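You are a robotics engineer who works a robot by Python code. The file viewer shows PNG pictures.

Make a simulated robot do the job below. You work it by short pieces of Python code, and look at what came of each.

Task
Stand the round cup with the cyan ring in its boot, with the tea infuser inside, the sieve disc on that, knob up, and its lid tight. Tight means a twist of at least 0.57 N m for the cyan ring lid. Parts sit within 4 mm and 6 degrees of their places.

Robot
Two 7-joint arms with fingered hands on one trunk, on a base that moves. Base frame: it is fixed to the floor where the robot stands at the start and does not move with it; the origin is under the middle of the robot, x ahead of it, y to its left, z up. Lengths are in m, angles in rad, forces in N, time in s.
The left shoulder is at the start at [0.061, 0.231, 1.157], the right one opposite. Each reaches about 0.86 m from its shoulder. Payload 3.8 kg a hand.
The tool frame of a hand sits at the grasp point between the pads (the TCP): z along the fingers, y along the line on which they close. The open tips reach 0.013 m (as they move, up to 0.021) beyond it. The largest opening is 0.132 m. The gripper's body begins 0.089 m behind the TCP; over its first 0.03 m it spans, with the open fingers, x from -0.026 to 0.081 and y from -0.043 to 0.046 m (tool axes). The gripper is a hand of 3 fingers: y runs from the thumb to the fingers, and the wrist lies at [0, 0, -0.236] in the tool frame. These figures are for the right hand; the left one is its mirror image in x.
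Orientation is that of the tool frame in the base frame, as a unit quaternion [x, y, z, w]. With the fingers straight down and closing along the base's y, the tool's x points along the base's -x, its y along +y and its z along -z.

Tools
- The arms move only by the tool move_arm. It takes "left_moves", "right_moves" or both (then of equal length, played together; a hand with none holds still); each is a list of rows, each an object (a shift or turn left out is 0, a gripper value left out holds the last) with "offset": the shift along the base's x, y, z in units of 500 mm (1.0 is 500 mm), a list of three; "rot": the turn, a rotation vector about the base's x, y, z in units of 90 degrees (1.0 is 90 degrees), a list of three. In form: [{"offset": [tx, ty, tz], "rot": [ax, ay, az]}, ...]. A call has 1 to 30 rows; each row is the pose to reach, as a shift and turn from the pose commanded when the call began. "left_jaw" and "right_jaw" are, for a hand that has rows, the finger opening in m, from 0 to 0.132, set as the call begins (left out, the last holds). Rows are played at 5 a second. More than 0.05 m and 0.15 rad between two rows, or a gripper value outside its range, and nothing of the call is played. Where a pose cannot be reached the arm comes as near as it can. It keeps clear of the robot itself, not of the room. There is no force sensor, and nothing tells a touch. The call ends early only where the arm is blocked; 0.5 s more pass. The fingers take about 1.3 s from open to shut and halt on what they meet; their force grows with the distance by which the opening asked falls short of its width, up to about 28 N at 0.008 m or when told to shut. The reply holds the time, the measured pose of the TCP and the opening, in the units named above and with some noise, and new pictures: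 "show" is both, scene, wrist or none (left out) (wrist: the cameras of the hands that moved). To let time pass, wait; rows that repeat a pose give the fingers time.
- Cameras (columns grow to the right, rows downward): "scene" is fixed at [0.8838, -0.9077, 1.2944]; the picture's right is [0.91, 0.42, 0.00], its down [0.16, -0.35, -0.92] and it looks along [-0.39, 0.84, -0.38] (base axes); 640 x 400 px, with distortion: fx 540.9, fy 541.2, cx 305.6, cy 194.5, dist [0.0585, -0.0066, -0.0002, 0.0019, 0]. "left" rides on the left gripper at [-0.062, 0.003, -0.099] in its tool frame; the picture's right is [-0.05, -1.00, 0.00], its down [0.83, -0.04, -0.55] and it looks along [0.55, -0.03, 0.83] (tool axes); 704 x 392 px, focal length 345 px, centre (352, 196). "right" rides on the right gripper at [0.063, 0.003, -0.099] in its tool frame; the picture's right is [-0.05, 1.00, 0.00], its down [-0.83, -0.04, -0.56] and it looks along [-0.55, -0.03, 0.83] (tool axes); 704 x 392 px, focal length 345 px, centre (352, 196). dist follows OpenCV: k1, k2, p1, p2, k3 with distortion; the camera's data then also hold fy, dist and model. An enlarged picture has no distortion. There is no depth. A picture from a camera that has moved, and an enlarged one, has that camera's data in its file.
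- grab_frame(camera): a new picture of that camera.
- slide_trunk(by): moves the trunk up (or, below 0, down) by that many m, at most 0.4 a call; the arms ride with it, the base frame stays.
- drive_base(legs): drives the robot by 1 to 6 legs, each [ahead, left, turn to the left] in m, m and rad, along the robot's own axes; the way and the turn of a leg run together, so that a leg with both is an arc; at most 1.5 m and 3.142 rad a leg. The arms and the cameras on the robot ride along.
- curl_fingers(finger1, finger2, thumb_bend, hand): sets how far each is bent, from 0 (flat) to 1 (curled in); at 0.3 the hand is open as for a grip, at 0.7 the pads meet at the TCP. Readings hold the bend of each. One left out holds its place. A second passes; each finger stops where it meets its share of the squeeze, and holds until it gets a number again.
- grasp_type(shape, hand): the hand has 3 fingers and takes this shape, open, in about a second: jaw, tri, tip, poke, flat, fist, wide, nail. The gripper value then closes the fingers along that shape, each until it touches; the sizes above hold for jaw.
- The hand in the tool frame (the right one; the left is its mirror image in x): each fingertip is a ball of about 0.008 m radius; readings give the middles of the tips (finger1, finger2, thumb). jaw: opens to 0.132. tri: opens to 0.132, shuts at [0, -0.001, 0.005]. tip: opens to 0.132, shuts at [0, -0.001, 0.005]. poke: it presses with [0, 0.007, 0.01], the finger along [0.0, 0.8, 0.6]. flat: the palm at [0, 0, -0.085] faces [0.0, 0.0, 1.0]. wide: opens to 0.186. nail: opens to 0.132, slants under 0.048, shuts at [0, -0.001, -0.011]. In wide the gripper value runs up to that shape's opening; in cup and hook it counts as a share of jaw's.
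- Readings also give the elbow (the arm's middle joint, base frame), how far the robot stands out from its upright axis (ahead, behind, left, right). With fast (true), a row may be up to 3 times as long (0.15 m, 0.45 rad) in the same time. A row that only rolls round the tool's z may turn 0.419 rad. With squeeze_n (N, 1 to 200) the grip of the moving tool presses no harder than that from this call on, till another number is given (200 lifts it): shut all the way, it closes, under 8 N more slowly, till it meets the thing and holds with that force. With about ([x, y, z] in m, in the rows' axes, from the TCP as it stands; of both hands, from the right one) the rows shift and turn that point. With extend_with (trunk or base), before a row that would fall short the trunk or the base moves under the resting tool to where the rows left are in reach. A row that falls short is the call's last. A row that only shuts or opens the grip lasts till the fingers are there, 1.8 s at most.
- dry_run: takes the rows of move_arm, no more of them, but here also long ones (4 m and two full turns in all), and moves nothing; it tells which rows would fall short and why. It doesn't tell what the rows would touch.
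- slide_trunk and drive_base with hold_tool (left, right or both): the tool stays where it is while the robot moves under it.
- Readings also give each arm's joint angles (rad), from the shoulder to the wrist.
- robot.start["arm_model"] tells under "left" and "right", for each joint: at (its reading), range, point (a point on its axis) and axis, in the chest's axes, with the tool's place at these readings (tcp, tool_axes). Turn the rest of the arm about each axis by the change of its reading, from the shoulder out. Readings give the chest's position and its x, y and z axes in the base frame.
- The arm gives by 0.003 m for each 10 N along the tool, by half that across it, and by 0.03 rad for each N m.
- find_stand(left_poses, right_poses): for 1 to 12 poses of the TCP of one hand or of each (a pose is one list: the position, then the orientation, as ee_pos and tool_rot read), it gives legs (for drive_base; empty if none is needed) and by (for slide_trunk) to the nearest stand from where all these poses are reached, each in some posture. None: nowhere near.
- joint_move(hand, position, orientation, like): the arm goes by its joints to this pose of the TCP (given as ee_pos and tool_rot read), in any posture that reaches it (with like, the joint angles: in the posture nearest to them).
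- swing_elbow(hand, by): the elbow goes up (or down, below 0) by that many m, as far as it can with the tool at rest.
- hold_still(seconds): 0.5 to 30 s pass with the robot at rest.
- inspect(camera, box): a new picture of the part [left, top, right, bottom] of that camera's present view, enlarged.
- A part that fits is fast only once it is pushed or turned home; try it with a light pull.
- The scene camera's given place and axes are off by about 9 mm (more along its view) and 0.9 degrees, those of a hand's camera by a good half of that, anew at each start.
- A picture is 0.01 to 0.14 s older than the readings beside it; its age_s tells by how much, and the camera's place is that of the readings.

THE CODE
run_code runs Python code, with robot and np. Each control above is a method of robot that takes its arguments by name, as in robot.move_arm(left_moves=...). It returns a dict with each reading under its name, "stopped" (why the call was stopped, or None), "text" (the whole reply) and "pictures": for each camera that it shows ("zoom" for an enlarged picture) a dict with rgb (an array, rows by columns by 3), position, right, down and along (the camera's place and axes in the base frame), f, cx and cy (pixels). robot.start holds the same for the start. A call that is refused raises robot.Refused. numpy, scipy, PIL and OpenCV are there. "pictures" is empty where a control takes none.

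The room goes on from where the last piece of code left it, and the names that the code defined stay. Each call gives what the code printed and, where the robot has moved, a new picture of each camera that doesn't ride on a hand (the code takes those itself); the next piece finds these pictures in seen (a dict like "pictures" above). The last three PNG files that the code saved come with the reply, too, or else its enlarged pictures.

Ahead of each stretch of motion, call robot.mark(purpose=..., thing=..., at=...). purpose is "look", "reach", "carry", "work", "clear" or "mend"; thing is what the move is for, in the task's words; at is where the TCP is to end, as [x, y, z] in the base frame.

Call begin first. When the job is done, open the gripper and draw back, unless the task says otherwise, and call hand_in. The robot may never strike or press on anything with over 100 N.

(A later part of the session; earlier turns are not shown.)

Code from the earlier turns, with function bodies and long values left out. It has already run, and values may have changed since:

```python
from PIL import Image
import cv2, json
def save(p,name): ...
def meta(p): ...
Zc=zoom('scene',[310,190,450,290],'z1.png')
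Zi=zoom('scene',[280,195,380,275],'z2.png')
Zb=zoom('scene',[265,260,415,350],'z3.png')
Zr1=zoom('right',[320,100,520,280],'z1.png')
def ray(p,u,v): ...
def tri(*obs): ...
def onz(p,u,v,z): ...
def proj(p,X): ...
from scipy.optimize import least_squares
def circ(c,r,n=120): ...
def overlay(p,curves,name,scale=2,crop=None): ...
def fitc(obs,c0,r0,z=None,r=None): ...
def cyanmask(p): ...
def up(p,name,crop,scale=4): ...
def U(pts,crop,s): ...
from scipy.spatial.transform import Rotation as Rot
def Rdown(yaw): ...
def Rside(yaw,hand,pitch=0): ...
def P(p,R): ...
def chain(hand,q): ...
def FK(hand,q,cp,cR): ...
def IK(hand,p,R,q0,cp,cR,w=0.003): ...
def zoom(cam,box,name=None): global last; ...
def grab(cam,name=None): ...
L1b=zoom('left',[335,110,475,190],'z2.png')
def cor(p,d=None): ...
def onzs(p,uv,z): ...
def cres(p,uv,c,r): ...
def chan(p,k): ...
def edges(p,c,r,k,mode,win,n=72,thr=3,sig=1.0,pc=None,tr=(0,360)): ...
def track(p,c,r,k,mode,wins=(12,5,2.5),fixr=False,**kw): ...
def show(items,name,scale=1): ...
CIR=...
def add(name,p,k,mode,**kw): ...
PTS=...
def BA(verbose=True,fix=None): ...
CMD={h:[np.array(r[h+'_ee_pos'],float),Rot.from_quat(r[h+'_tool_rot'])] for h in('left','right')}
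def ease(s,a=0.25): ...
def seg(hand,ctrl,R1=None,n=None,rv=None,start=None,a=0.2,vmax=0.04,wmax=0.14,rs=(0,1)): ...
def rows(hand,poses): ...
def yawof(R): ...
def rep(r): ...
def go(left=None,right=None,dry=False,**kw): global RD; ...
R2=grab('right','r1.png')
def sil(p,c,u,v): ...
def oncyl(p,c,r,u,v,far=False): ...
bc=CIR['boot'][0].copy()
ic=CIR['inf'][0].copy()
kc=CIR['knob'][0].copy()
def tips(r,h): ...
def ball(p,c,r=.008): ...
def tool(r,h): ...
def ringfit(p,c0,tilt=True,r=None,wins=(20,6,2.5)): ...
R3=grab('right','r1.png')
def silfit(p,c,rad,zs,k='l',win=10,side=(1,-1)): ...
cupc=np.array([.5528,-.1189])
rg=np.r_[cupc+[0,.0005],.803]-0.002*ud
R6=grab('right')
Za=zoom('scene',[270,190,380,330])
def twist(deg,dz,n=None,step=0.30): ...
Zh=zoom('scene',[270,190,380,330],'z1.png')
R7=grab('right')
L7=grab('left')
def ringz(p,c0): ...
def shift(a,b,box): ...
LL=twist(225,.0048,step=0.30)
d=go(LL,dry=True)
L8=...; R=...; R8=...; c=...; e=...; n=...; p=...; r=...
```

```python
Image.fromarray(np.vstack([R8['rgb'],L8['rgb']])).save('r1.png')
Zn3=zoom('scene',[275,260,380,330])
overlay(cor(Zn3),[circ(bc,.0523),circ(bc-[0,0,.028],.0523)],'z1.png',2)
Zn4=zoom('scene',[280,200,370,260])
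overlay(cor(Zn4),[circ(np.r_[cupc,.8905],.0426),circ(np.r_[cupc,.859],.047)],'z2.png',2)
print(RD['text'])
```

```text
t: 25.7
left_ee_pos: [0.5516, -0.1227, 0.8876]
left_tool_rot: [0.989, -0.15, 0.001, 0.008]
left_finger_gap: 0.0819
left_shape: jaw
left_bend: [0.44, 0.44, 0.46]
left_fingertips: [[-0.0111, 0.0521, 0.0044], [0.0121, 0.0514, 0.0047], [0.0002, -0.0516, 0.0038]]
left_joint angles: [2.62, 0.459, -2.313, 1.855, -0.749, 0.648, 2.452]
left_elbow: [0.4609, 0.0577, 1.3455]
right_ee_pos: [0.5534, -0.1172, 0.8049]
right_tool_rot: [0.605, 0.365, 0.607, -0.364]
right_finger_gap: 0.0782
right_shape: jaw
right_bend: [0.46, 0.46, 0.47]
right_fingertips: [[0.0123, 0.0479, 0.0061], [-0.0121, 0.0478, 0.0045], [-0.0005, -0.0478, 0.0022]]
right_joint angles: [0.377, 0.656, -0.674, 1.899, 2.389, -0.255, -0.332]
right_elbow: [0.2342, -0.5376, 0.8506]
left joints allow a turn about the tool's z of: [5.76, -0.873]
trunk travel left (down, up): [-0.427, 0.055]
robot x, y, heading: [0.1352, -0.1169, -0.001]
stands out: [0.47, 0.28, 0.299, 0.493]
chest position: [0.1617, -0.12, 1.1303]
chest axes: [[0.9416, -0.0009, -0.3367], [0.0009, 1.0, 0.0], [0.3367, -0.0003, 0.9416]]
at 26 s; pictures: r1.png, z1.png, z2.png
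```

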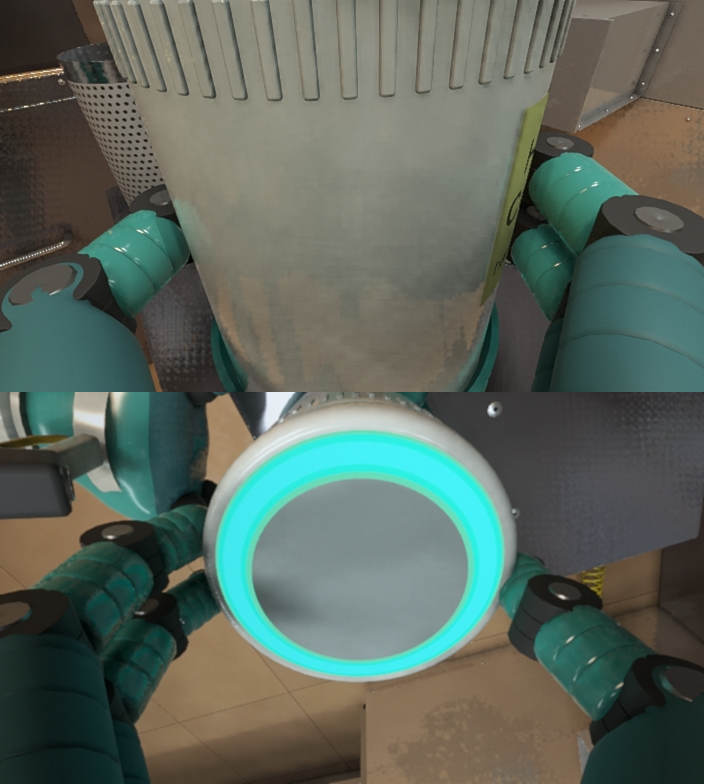

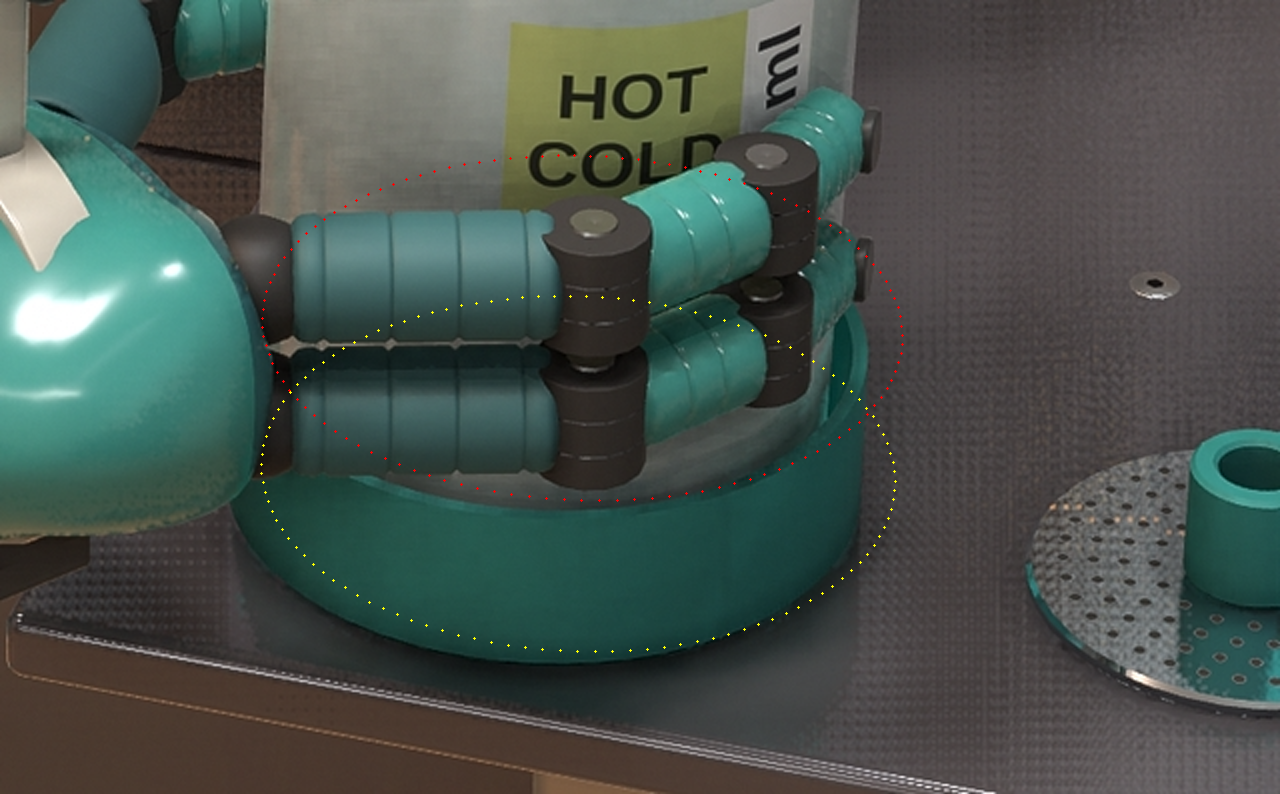

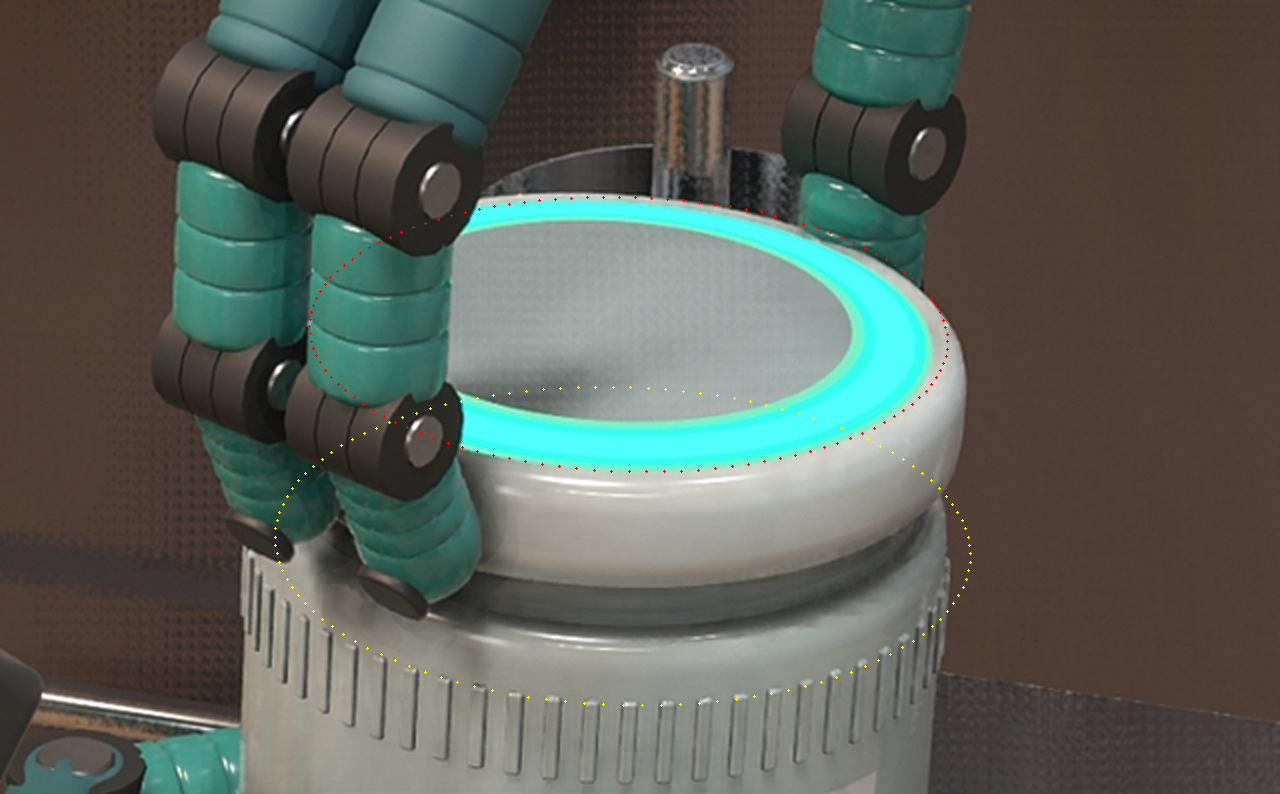

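```python
robot.mark(purpose='work',thing='cyan ring lid',at=[.552,-.122,.897])
r=go(seg('left',[[.552,-.122,.897]],Rdown(162),n=4))
print(r['left_fingertips'],r['right_fingertips'])
Zn5=zoom('scene',[280,200,370,260],'z2.png');Zh3=zoom('scene',[270,190,380,330],'z1.png')
```

```text
t 26.9 stopped None
left [ 0.5527 -0.1243  0.8991] err mm [ 0.7 -2.3  2.1] rot err [-0.0056  0.0029 -0.0033] gap 0.0818 q [2.634, 0.469, -2.295, 1.841, -0.738, 0.695, 2.428] elb [0.4575, 0.0623, 1.3486]
right [ 0.5511 -0.1206  0.8027] err mm [-1.7 -0.2 -0.3] rot err [-0.0016 -0.0058  0.006 ] gap 0.0775 q [0.353, 0.649, -0.663, 1.913, 2.382, -0.232, -0.344] elb [0.2222, -0.5368, 0.8503]
[[-0.0113, 0.0516, 0.0056], [0.0121, 0.0514, 0.0047], [0.0002, -0.0516, 0.0038]] [[0.0119, 0.0472, 0.0065], [-0.0124, 0.0467, 0.0049], [-0.0005, -0.0478, 0.0022]]
at 27 s; pictures: scene, z2.png, z1.png
```

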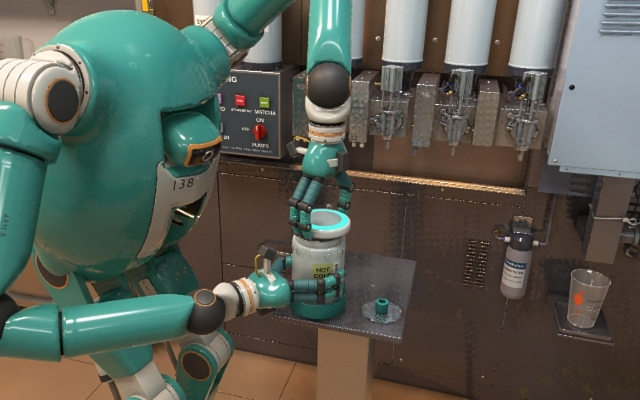

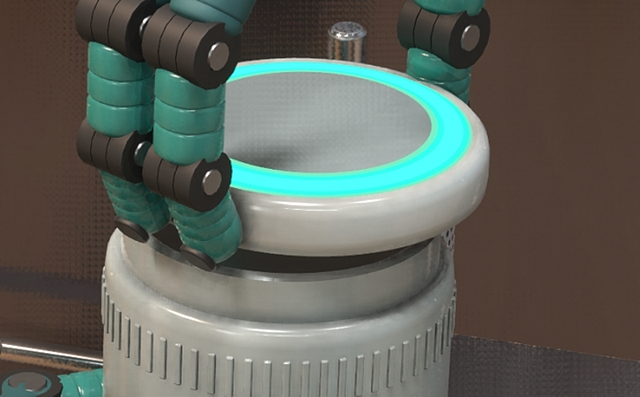

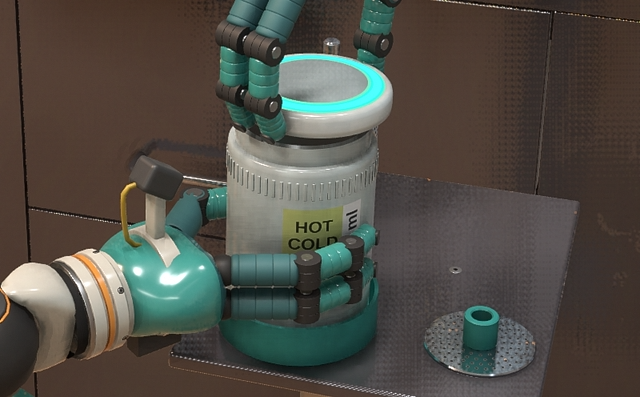

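```python
R9=grab('right','r1.png');Zn6=zoom('scene',[275,260,380,330])
c0=np.array([.547,-.129,.76])
silfit(R9,c0,.047,[.775,.79,.81,.83],win=25);silfit(Zh3,c0,.047,[.83,.84,.85],win=7);silfit(Zh3,c0,.047,[.78,.79],win=7,side=(1,))
overlay(cor(Zn6),[circ([.547,-.129,.7605],.0523),circ([.547,-.129,.7325],.0523)],'z1.png',2)
for p,u,v in((Zb,30,240),(Zb,580,343),(Zr1,165,38),(Zr1,238,355),(L1b,85,238),(Zc,465,282),(R2,317,322),(R2,553,152),(R2,160,133),(R3,340,88)): print(onz(cor(p),u,v,.7315))
print('lid',track(Zn5,np.array([.5527,-.1243,.9032]),.0426,'cy','fall',thr=15,wins=(12,4,2))[1:])
overlay(cor(Zn5),[circ([.547,-.129,.881],.043),circ([.547,-.129,.859],.047)],'z2.png',2)
```

```text
z 0.775 right/left r [0.0477, 0.0476] shift right mm 0.05 along [ 0.8888 -0.4582]
z 0.79 right/left r [0.0439, 0.0476] shift right mm -1.85 along [ 0.8888 -0.4582]
z 0.81 right/left r [0.0479, 0.0474] shift right mm 0.25 along [ 0.8888 -0.4582]
z 0.83 right/left r [0.0478, 0.0472] shift right mm 0.3 along [ 0.8888 -0.4582]
z 0.83 right/left r [0.0472, 0.0468] shift right mm 0.2 along [0.9189 0.3944]
z 0.84 right/left r [0.0473, 0.0467] shift right mm 0.3 along [0.9189 0.3944]
z 0.85 right/left r [0.0484, 0.0475] shift right mm 0.45 along [0.9189 0.3944]
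z 0.78 right/left r [0.0507] shift right mm 0.0 along [0.9189 0.3944]
z 0.79 right/left r [0.0425] shift right mm 0.0 along [0.9189 0.3944]
[ 0.4887 -0.1975  0.7315]
[ 0.7175 -0.1632  0.7315]
[ 0.4855 -0.1968  0.7315]
[ 0.7154 -0.1627  0.7315]
[0.4468 0.0782 0.7315]
[0.6736 0.1123 0.7315]
[ 0.4888 -0.1995  0.7315]
[ 0.7208 -0.1542  0.7315]
[0.448  0.0812 0.7315]
[0.6634 0.1043 0.7315]
lid (array([ 0.5532, -0.1227,  0.9032]), np.float64(0.042221406551436275))
at 27 s; pictures: r1.png, z1.png, z2.png
```

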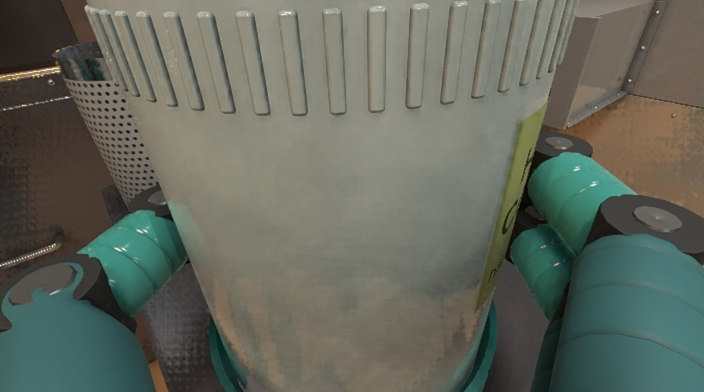

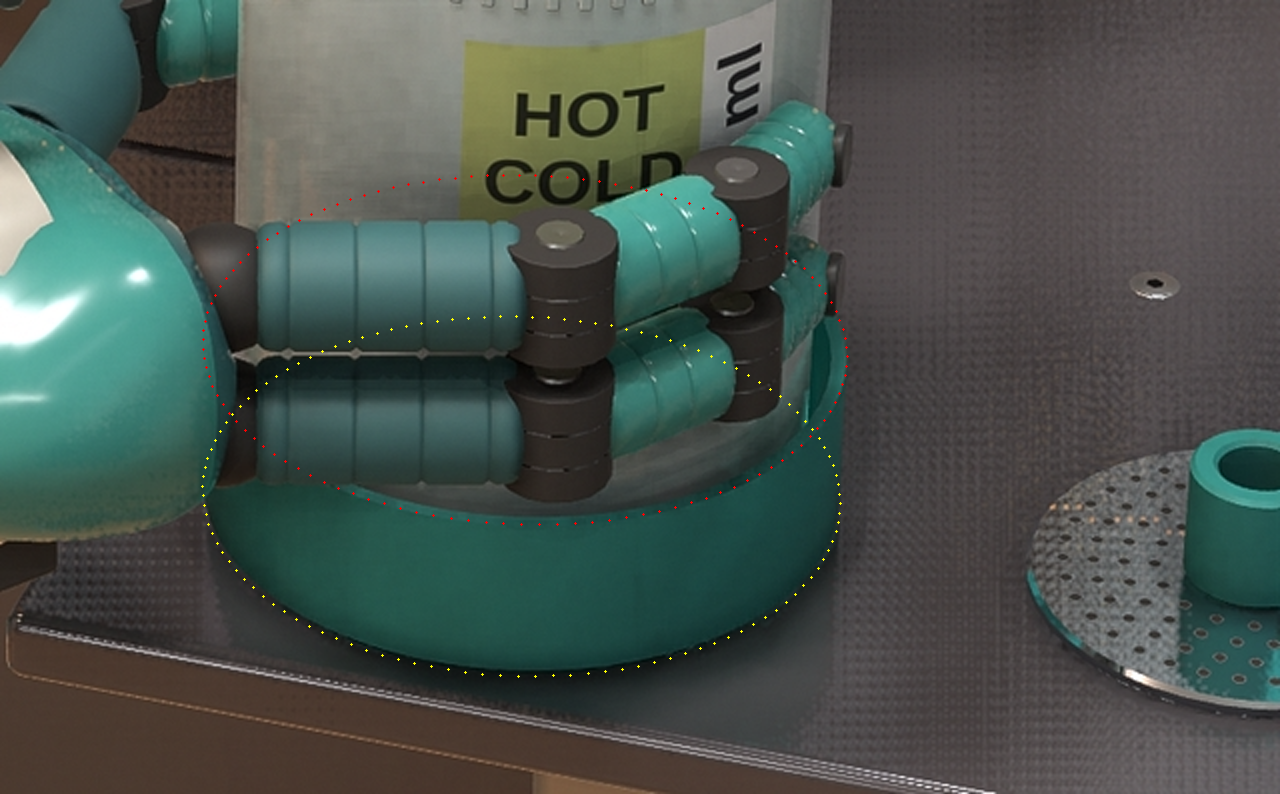

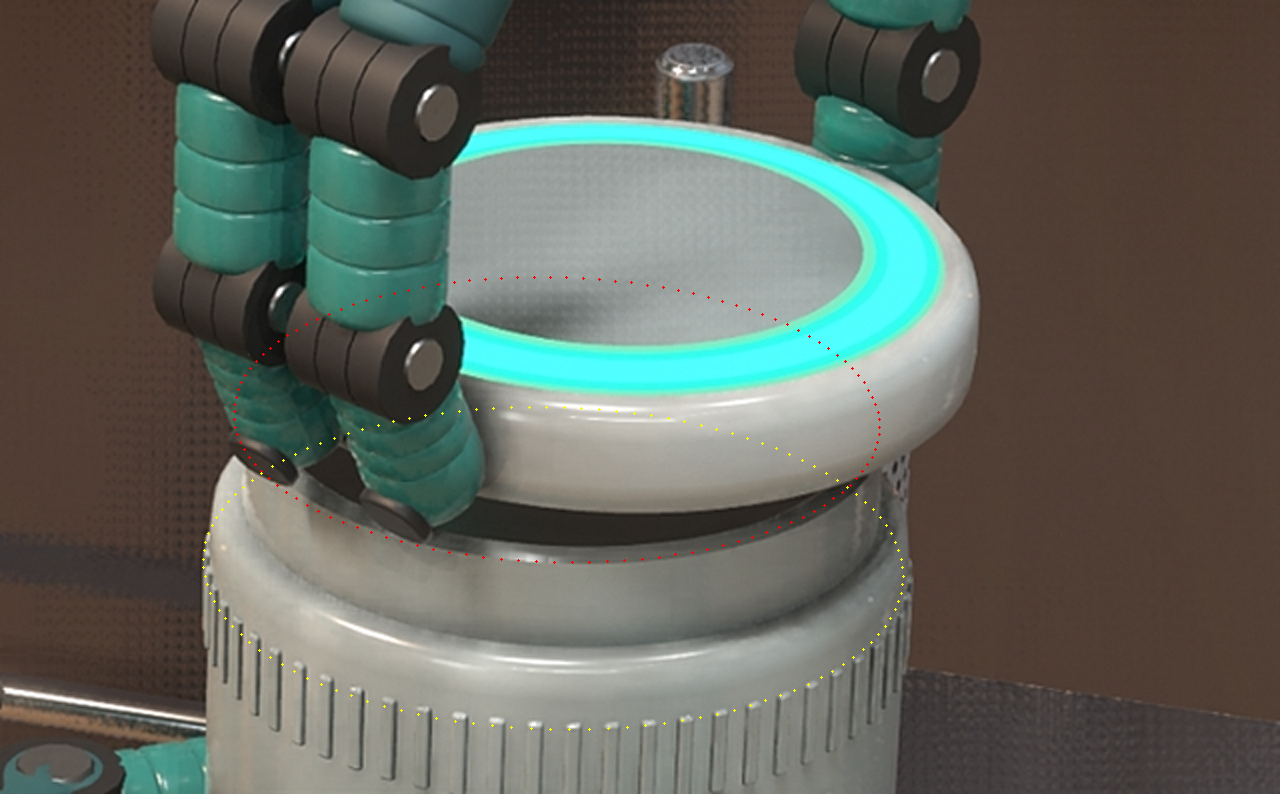

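```python
lp=np.array([.620,.035,.7465])
LL=seg('left',[[.556,-.115,.945],[.62,.035,.97],[.62,.035,.90],[.62,.035,.83],[.62,.035,.765]],Rdown(130),n=12,rs=(0.05,0.65))
LL+=[(np.array([.62,.035,z]),Rdown(130)) for z in(.755,.749,.7462)]
LL.pop(11)
for p,R in LL: print(p,round(yawof(R)),round(np.linalg.norm(p[:2]-[.5473,-.129]),3))
d=go(LL,dry=True)
```

```text
[ 0.553  -0.12    0.9034] 162 0.011
[ 0.5588 -0.107   0.918 ] 160 0.025
[ 0.5704 -0.0804  0.9306] 155 0.054
[ 0.5833 -0.0506  0.9351] 149 0.086
[ 0.5961 -0.0208  0.9306] 144 0.119
[0.6074 0.0055 0.9148] 138 0.147
[0.6149 0.023  0.8884] 132 0.166
[0.6184 0.0314 0.8569] 130 0.175
[0.6197 0.0343 0.8242] 130 0.179
[0.62   0.035  0.7924] 130 0.179
[0.62   0.035  0.7718] 130 0.179
[0.62  0.035 0.755] 130 0.179
[0.62  0.035 0.749] 130 0.179
[0.62   0.035  0.7462] 130 0.179
every row is in reach
left fingertips at the last pose, as now bent (base frame): [[0.573, 0.011, 0.742], [0.588, -0.008, 0.742], [0.659, 0.068, 0.743]]
at 27 s; pictures: scene
```

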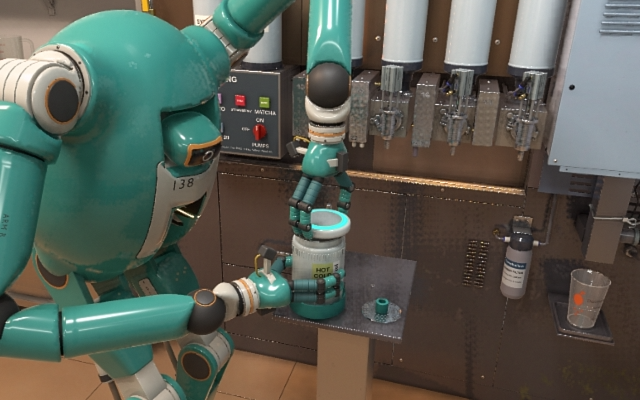

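```python
robot.mark(purpose='carry',thing='cyan ring lid',at=[.62,.035,.7462])
r=go(LL)
print(tips(r,'left'))
Zl1_=zoom('scene',[335,230,425,295],'z1.png');Zn7=zoom('scene',[285,215,355,260],'z2.png');L9=grab('left','l1.png')
p,R=tool(r,'left');c,n,e,uv=ringfit(L9,p+R.apply([0,0,-.0045]));print(c,n,e);print('in tool',R.inv().apply(c-p))
```

```text
t 29.9 stopped None
left [0.6195 0.0341 0.7463] err mm [-0.5 -0.9  0.1] rot err [-0.001   0.0027  0.0009] gap 0.0818 q [2.068, 0.81, -2.218, 1.721, -1.358, 0.728, 1.852] elb [0.5145, 0.2061, 1.2005]
right [ 0.5506 -0.1204  0.8027] err mm [-2.2  0.  -0.3] rot err [-0.0016 -0.0058 -0.0003] gap 0.078 q [0.354, 0.653, -0.665, 1.923, 2.389, -0.22, -0.351] elb [0.2282, -0.5349, 0.8499]
[[ 0.5727  0.0095  0.7408]
 [ 0.5879 -0.0082  0.7417]
 [ 0.6591  0.0671  0.7424]]
[0.62   0.0345 0.752 ] 71 0.54
in tool [ 0.     -0.0006 -0.0057]
at 30 s; pictures: scene, z1.png, z2.png, l1.png
```

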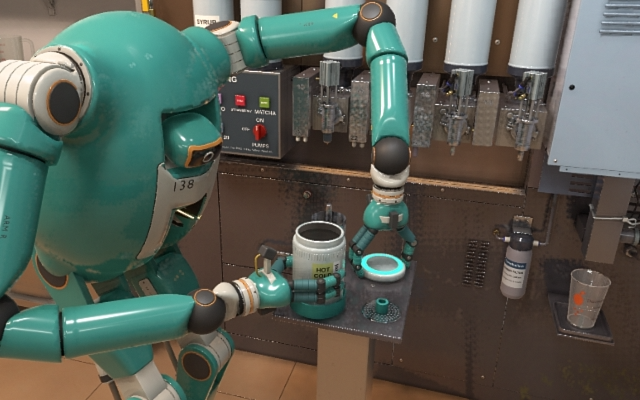

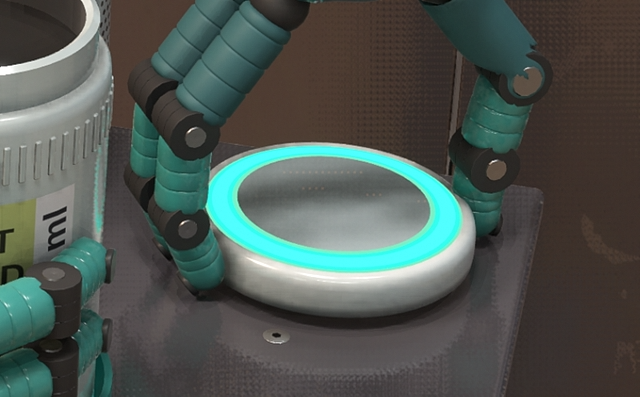

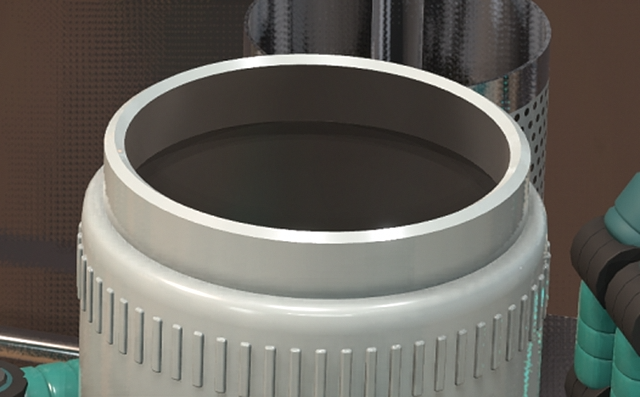

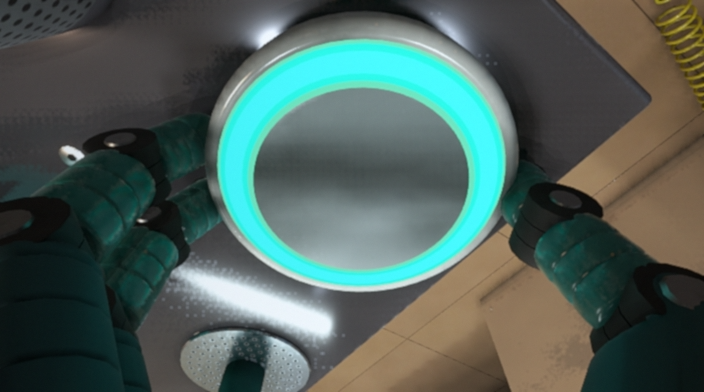

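```python
def ringpose(p,uv,c,r=None):
    r=CIR['ring'][1] if r is None else r
    pc=cor(p)
    def f(x):
        Rr=Rot.from_rotvec([x[3],x[4],0]);q=dict(pc);q['position']=Rr.inv().apply(pc['position']-x[:3])
        for k in('right','down','along'):q[k]=Rr.inv().apply(pc[k])
        return cres(q,uv,np.zeros(3),r)*p['f']
    s=least_squares(f,np.r_[c,0,0],loss='cauchy',x_scale=[1e-3]*3+[1e-2]*2)
    return s.x[:3],np.degrees(s.x[3:]).round(1),round(float(np.sqrt(np.mean(s.fun**2))),2)
print(ringpose(L9,uv,c))
r=go([(np.array([.62,.035,.7438]),Rdown(130))])
robot.mark(purpose='clear',thing='cyan ring lid',at=[.62,.035,.7438])
r=go([tuple(CMD['left'])],left_jaw=0.110)
print(r['left_fingertips'],tips(r,'left'))
Zl2_=zoom('scene',[335,230,425,295],'z1.png');L10=grab('left','l1.png')
c,n,e,uv=ringfit(L10,np.array([.62,.0345,.747]));print(c,n,e,ringpose(L10,uv,c));lidT=c
uv1,c1,r1=track(Zn7,np.array([.5473,-.129,.881]),.0395,'l','rise',thr=8,wins=(8,4,2));print('mouth',c1,r1,len(uv1))
```

```text
(array([0.62  , 0.0345, 0.7524]), array([0.6, 0.8]), 0.17)
t 30.3 stopped None
left [0.6214 0.0341 0.7468] err mm [ 1.4 -0.9  3. ] rot err [-0.001   0.0027  0.0009] gap 0.0819 q [2.066, 0.81, -2.217, 1.717, -1.356, 0.728, 1.847] elb [0.5119, 0.2093, 1.201]
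right [ 0.5505 -0.1203  0.8028] err mm [-2.3  0.1 -0.2] rot err [-0.0008 -0.007   0.0004] gap 0.078 q [0.354, 0.653, -0.665, 1.923, 2.389, -0.22, -0.351] elb [0.2282, -0.5349, 0.8499]
t 31.8 stopped None
left [0.6208 0.0332 0.7461] err mm [ 0.8 -1.8  2.3] rot err [-0.     -0.      0.0017] gap 0.1158 q [2.066, 0.806, -2.22, 1.717, -1.361, 0.724, 1.855] elb [0.5135, 0.2079, 1.1986]
right [ 0.5504 -0.1203  0.8027] err mm [-2.4  0.1 -0.3] rot err [-0.0016 -0.0058 -0.0003] gap 0.078 q [0.354, 0.653, -0.665, 1.923, 2.389, -0.22, -0.351] elb [0.2279, -0.5353, 0.8518]
[[-0.0121, 0.0674, 0.0047], [0.0117, 0.0675, 0.0056], [-0.0001, -0.0659, 0.0038]] [[ 0.5614 -0.001   0.7414]
 [ 0.5767 -0.0192  0.7405]
 [ 0.6711  0.0757  0.7423]]
[0.6209 0.0339 0.7484] 68 0.42 (array([0.6209, 0.0339, 0.7487]), array([0.5, 0.5]), 0.17)
mouth [ 0.5483 -0.1289  0.881 ] 0.03791460326809968 52
at 32 s; pictures: scene, z1.png, l1.png
```

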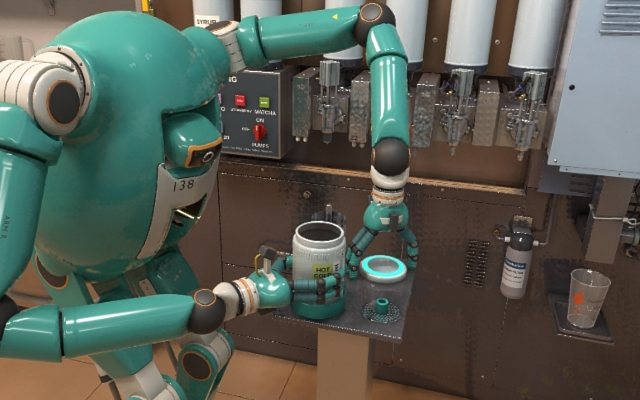

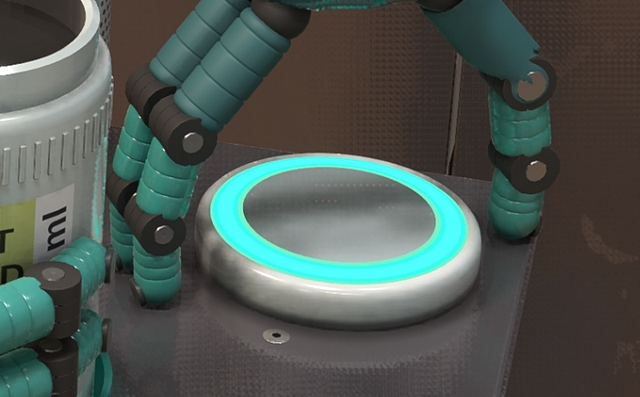

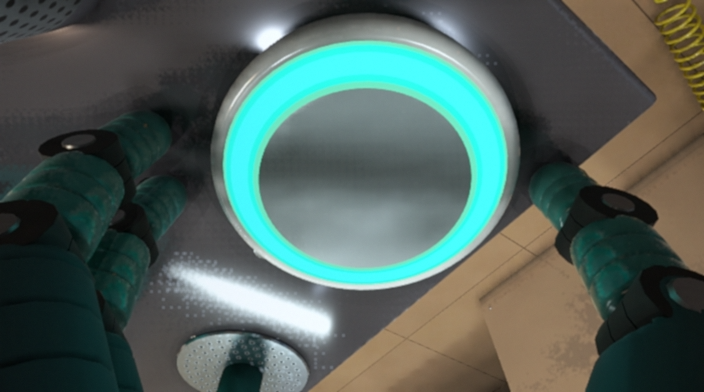

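```python
Zn8=zoom('scene',[285,215,355,260])
it=[]
for k,mode,r0 in(('l','rise',.0385),('l','fall',.0425)):
    uv1,c1,r1=track(Zn8,np.array([.5478,-.129,.881]),r0,k,mode,thr=6,wins=(6,3,2));print(mode,c1,r1,len(uv1));it.append((Zn8,[uv1]))
show(it,'z1.png')
overlay(Zn8,[],'z2.png',2)
silfit(Zi,ic,.0365,[.745,.76,.78,.80,.815,.825],win=5)
silfit(Zi,ic,.006,[.845,.85,.855],win=5)
Zk=zoom('scene',[345,285,420,330])
uv1,c1,r1=track(Zk,np.array([kc[0],kc[1],.7355]),.0355,'l','fall',thr=3,wins=(6,3,2));print('disc',c1,r1,len(uv1))
overlay(cor(Zk),[circ(np.r_[kc[:2],.7355],.0355),circ(kc,.011),circ(kc,.007)],'z3.png',2)
```

```text
rise [ 0.5481 -0.1289  0.881 ] 0.03786432091543691 51
fall [ 0.5486 -0.1286  0.881 ] 0.04257602022484242 46
z 0.745 right/left r [0.0344, 0.036] shift right mm -0.8 along [0.9265 0.3764]
z 0.76 right/left r [0.0363, 0.0364] shift right mm -0.05 along [0.9265 0.3764]
z 0.78 right/left r [0.0363, 0.0363] shift right mm 0.0 along [0.9265 0.3764]
z 0.8 right/left r [0.0363, 0.0363] shift right mm 0.0 along [0.9265 0.3764]
z 0.815 right/left r [0.0361, 0.0361] shift right mm 0.0 along [0.9265 0.3764]
z 0.825 right/left r [0.0352, 0.0344] shift right mm 0.4 along [0.9265 0.3764]
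z 0.845 right/left r [0.0062, 0.0059] shift right mm 0.15 along [0.9265 0.3764]
z 0.85 right/left r [0.0039, 0.0043] shift right mm -0.2 along [0.9265 0.3764]
z 0.855 right/left r [0.0039, 0.0048] shift right mm -0.45 along [0.9265 0.3764]
disc [ 0.664  -0.1044  0.7355] 0.03603171525369483 44
at 32 s; pictures: z1.png, z2.png, z3.png
```

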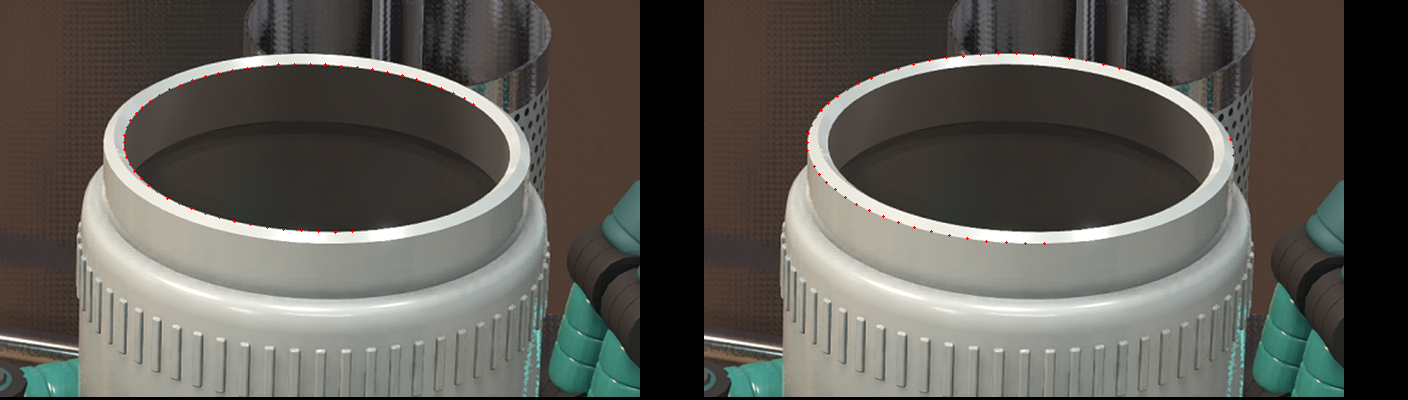

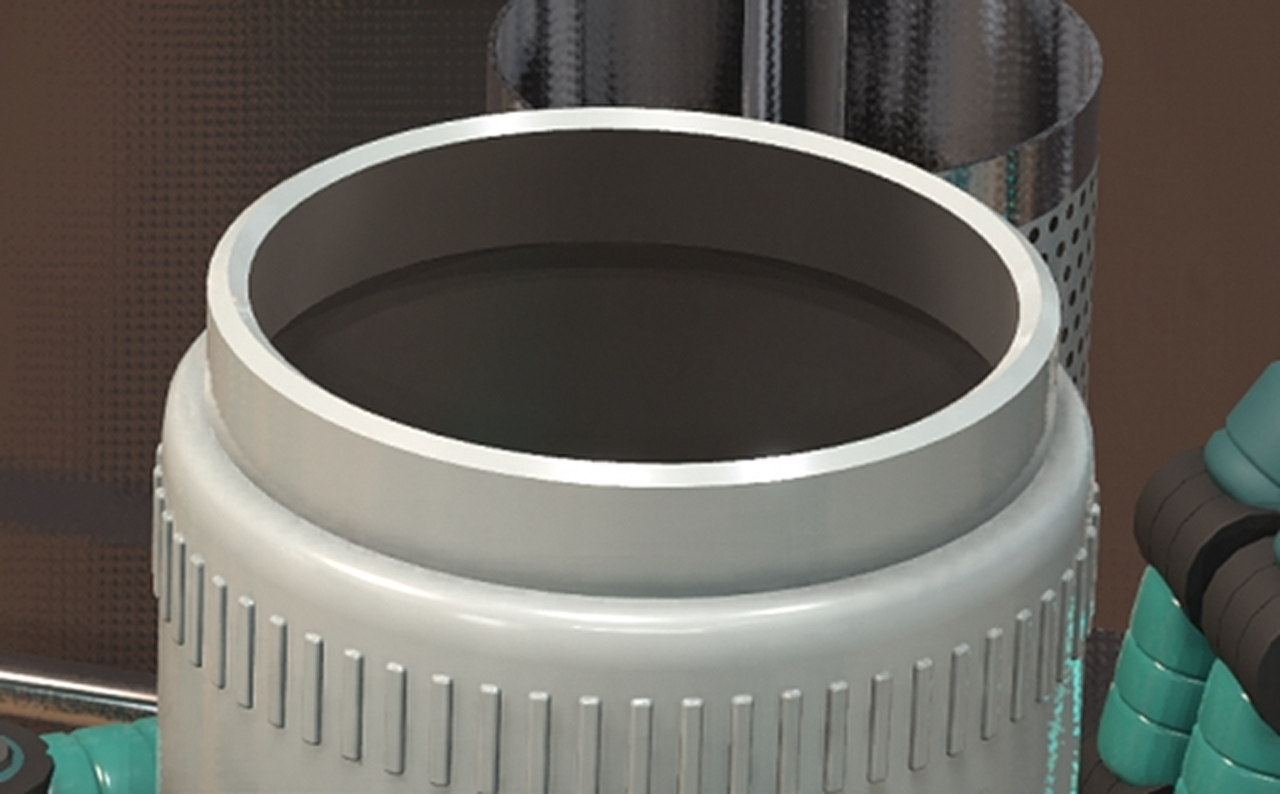

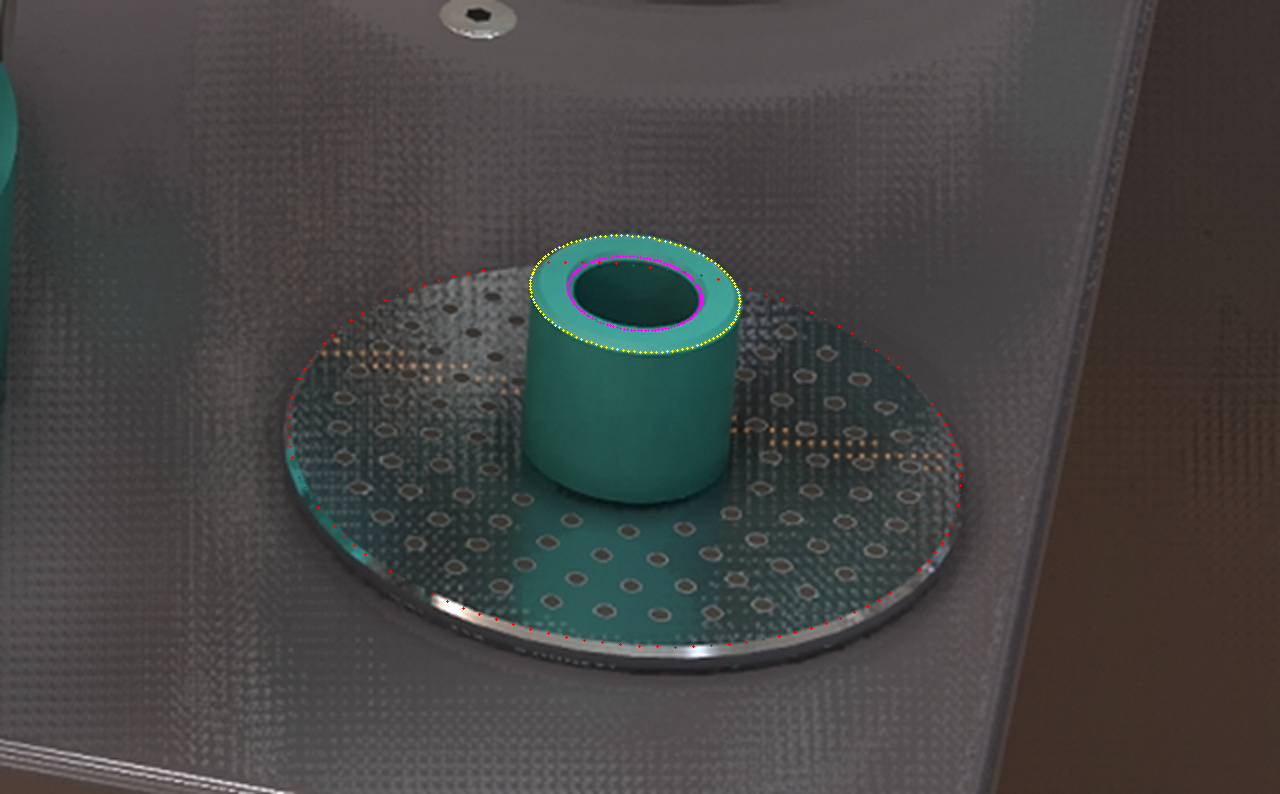

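```python
pin=PTS['pin'][0].copy();pin[:2]=(pin[:2]+ic[:2])/2
RI=Rdown(113);gi=np.r_[pin[:2],0]-RI.apply([0,.003,0])
robot.mark(purpose='clear',thing='cyan ring lid',at=[.622,.035,.80])
r=go([(np.array([.6205,.035,z]),Rdown(130)) for z in(.755,.777,.805)])
robot.mark(purpose='reach',thing='tea infuser',at=[float(gi[0]),float(gi[1]),.885])
LL=seg('left',[[.62,.035,.90],[.56,.03,.935],[gi[0],gi[1],.93],[gi[0],gi[1],.885]],RI,n=9)
for p,R in LL: print(p)
r=go(LL,left_jaw=0.030)
print(r['left_fingertips'],r['left_bend'])
Zf=zoom('scene',[290,150,370,240],'z1.png');L11=grab('left','l1.png')
```

```text
t 33.1 stopped None
left [0.6199 0.0354 0.8044] err mm [-0.6  0.4 -0.6] rot err [-0.001   0.0027  0.0017] gap 0.1072 q [2.175, 0.895, -2.18, 1.794, -1.295, 0.824, 1.817] elb [0.4966, 0.2246, 1.2395]
right [ 0.5506 -0.1203  0.8027] err mm [-2.2  0.1 -0.3] rot err [-0.0003 -0.0051 -0.0015] gap 0.078 q [0.354, 0.653, -0.665, 1.923, 2.389, -0.22, -0.349] elb [0.2284, -0.5353, 0.8492]
[0.6203 0.035  0.8131]
[0.6175 0.0348 0.8367]
[0.6091 0.0342 0.8644]
[0.5941 0.0332 0.8892]
[0.5724 0.0321 0.9082]
[0.5453 0.031  0.918 ]
[0.5174 0.0302 0.9125]
[0.5048 0.0301 0.893 ]
[0.504  0.0301 0.885 ]
t 35.3 stopped None
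left [0.503  0.0293 0.8864] err mm [-1.  -0.8  1.4] rot err [ 0.0017 -0.0011  0.    ] gap 0.0308 q [2.419, 1.066, -2.178, 2.288, -1.396, 0.885, 1.864] elb [0.4482, 0.2579, 1.3042]
right [ 0.5504 -0.1202  0.8027] err mm [-2.4  0.2 -0.3] rot err [ 0.0011 -0.0075  0.0048] gap 0.078 q [0.349, 0.644, -0.661, 1.915, 2.379, -0.229, -0.344] elb [0.2268, -0.5328, 0.8495]
[[-0.0123, 0.0217, 0.0048], [0.0119, 0.0222, 0.0045], [-0.0001, -0.0226, 0.0035]] [0.61, 0.61, 0.61]
at 35 s; pictures: scene, z1.png, l1.png
```

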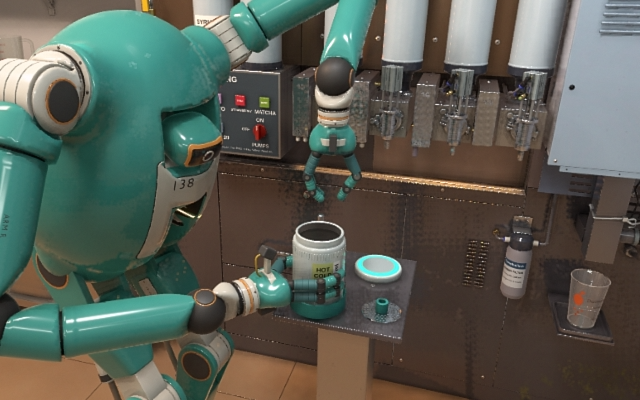

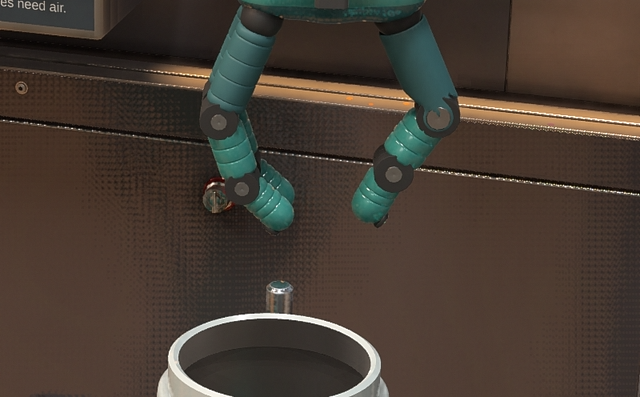

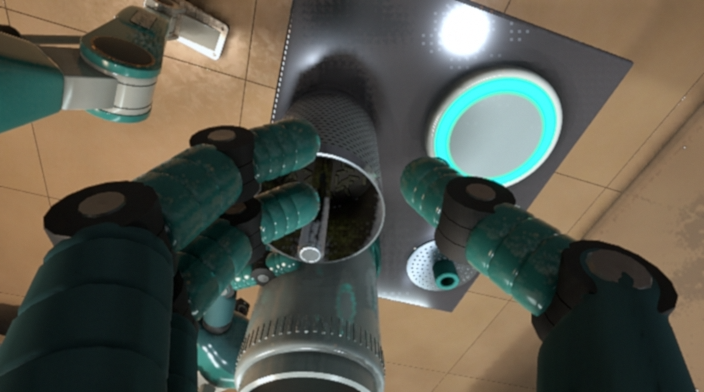

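```python
L11a=zoom('left',[220,80,440,300]);R10=grab('right');Zg=zoom('scene',[280,190,370,290])
overlay(cor(L11a),[circ(ic,.0355),circ(pin,.006),circ(np.r_[ic[:2],.7325],.036)],'z1.png',2)
overlay(cor(R10),[circ(ic,.0355),circ(pin,.006),circ(np.r_[ic[:2],.7325],.036)],'z2.png',2)
overlay(cor(Zg),[circ(ic,.0355),circ(pin,.006),circ(np.r_[ic[:2],.7325],.036)],'z3.png',2)
print(tri((cor(Zf),280,286),(cor(L11),310,255)))
```

```text
(array([ 0.5066, -0.0268,  0.863 ]), [0.0006, 0.0006])
at 35 s; pictures: z1.png, z2.png, z3.png
```

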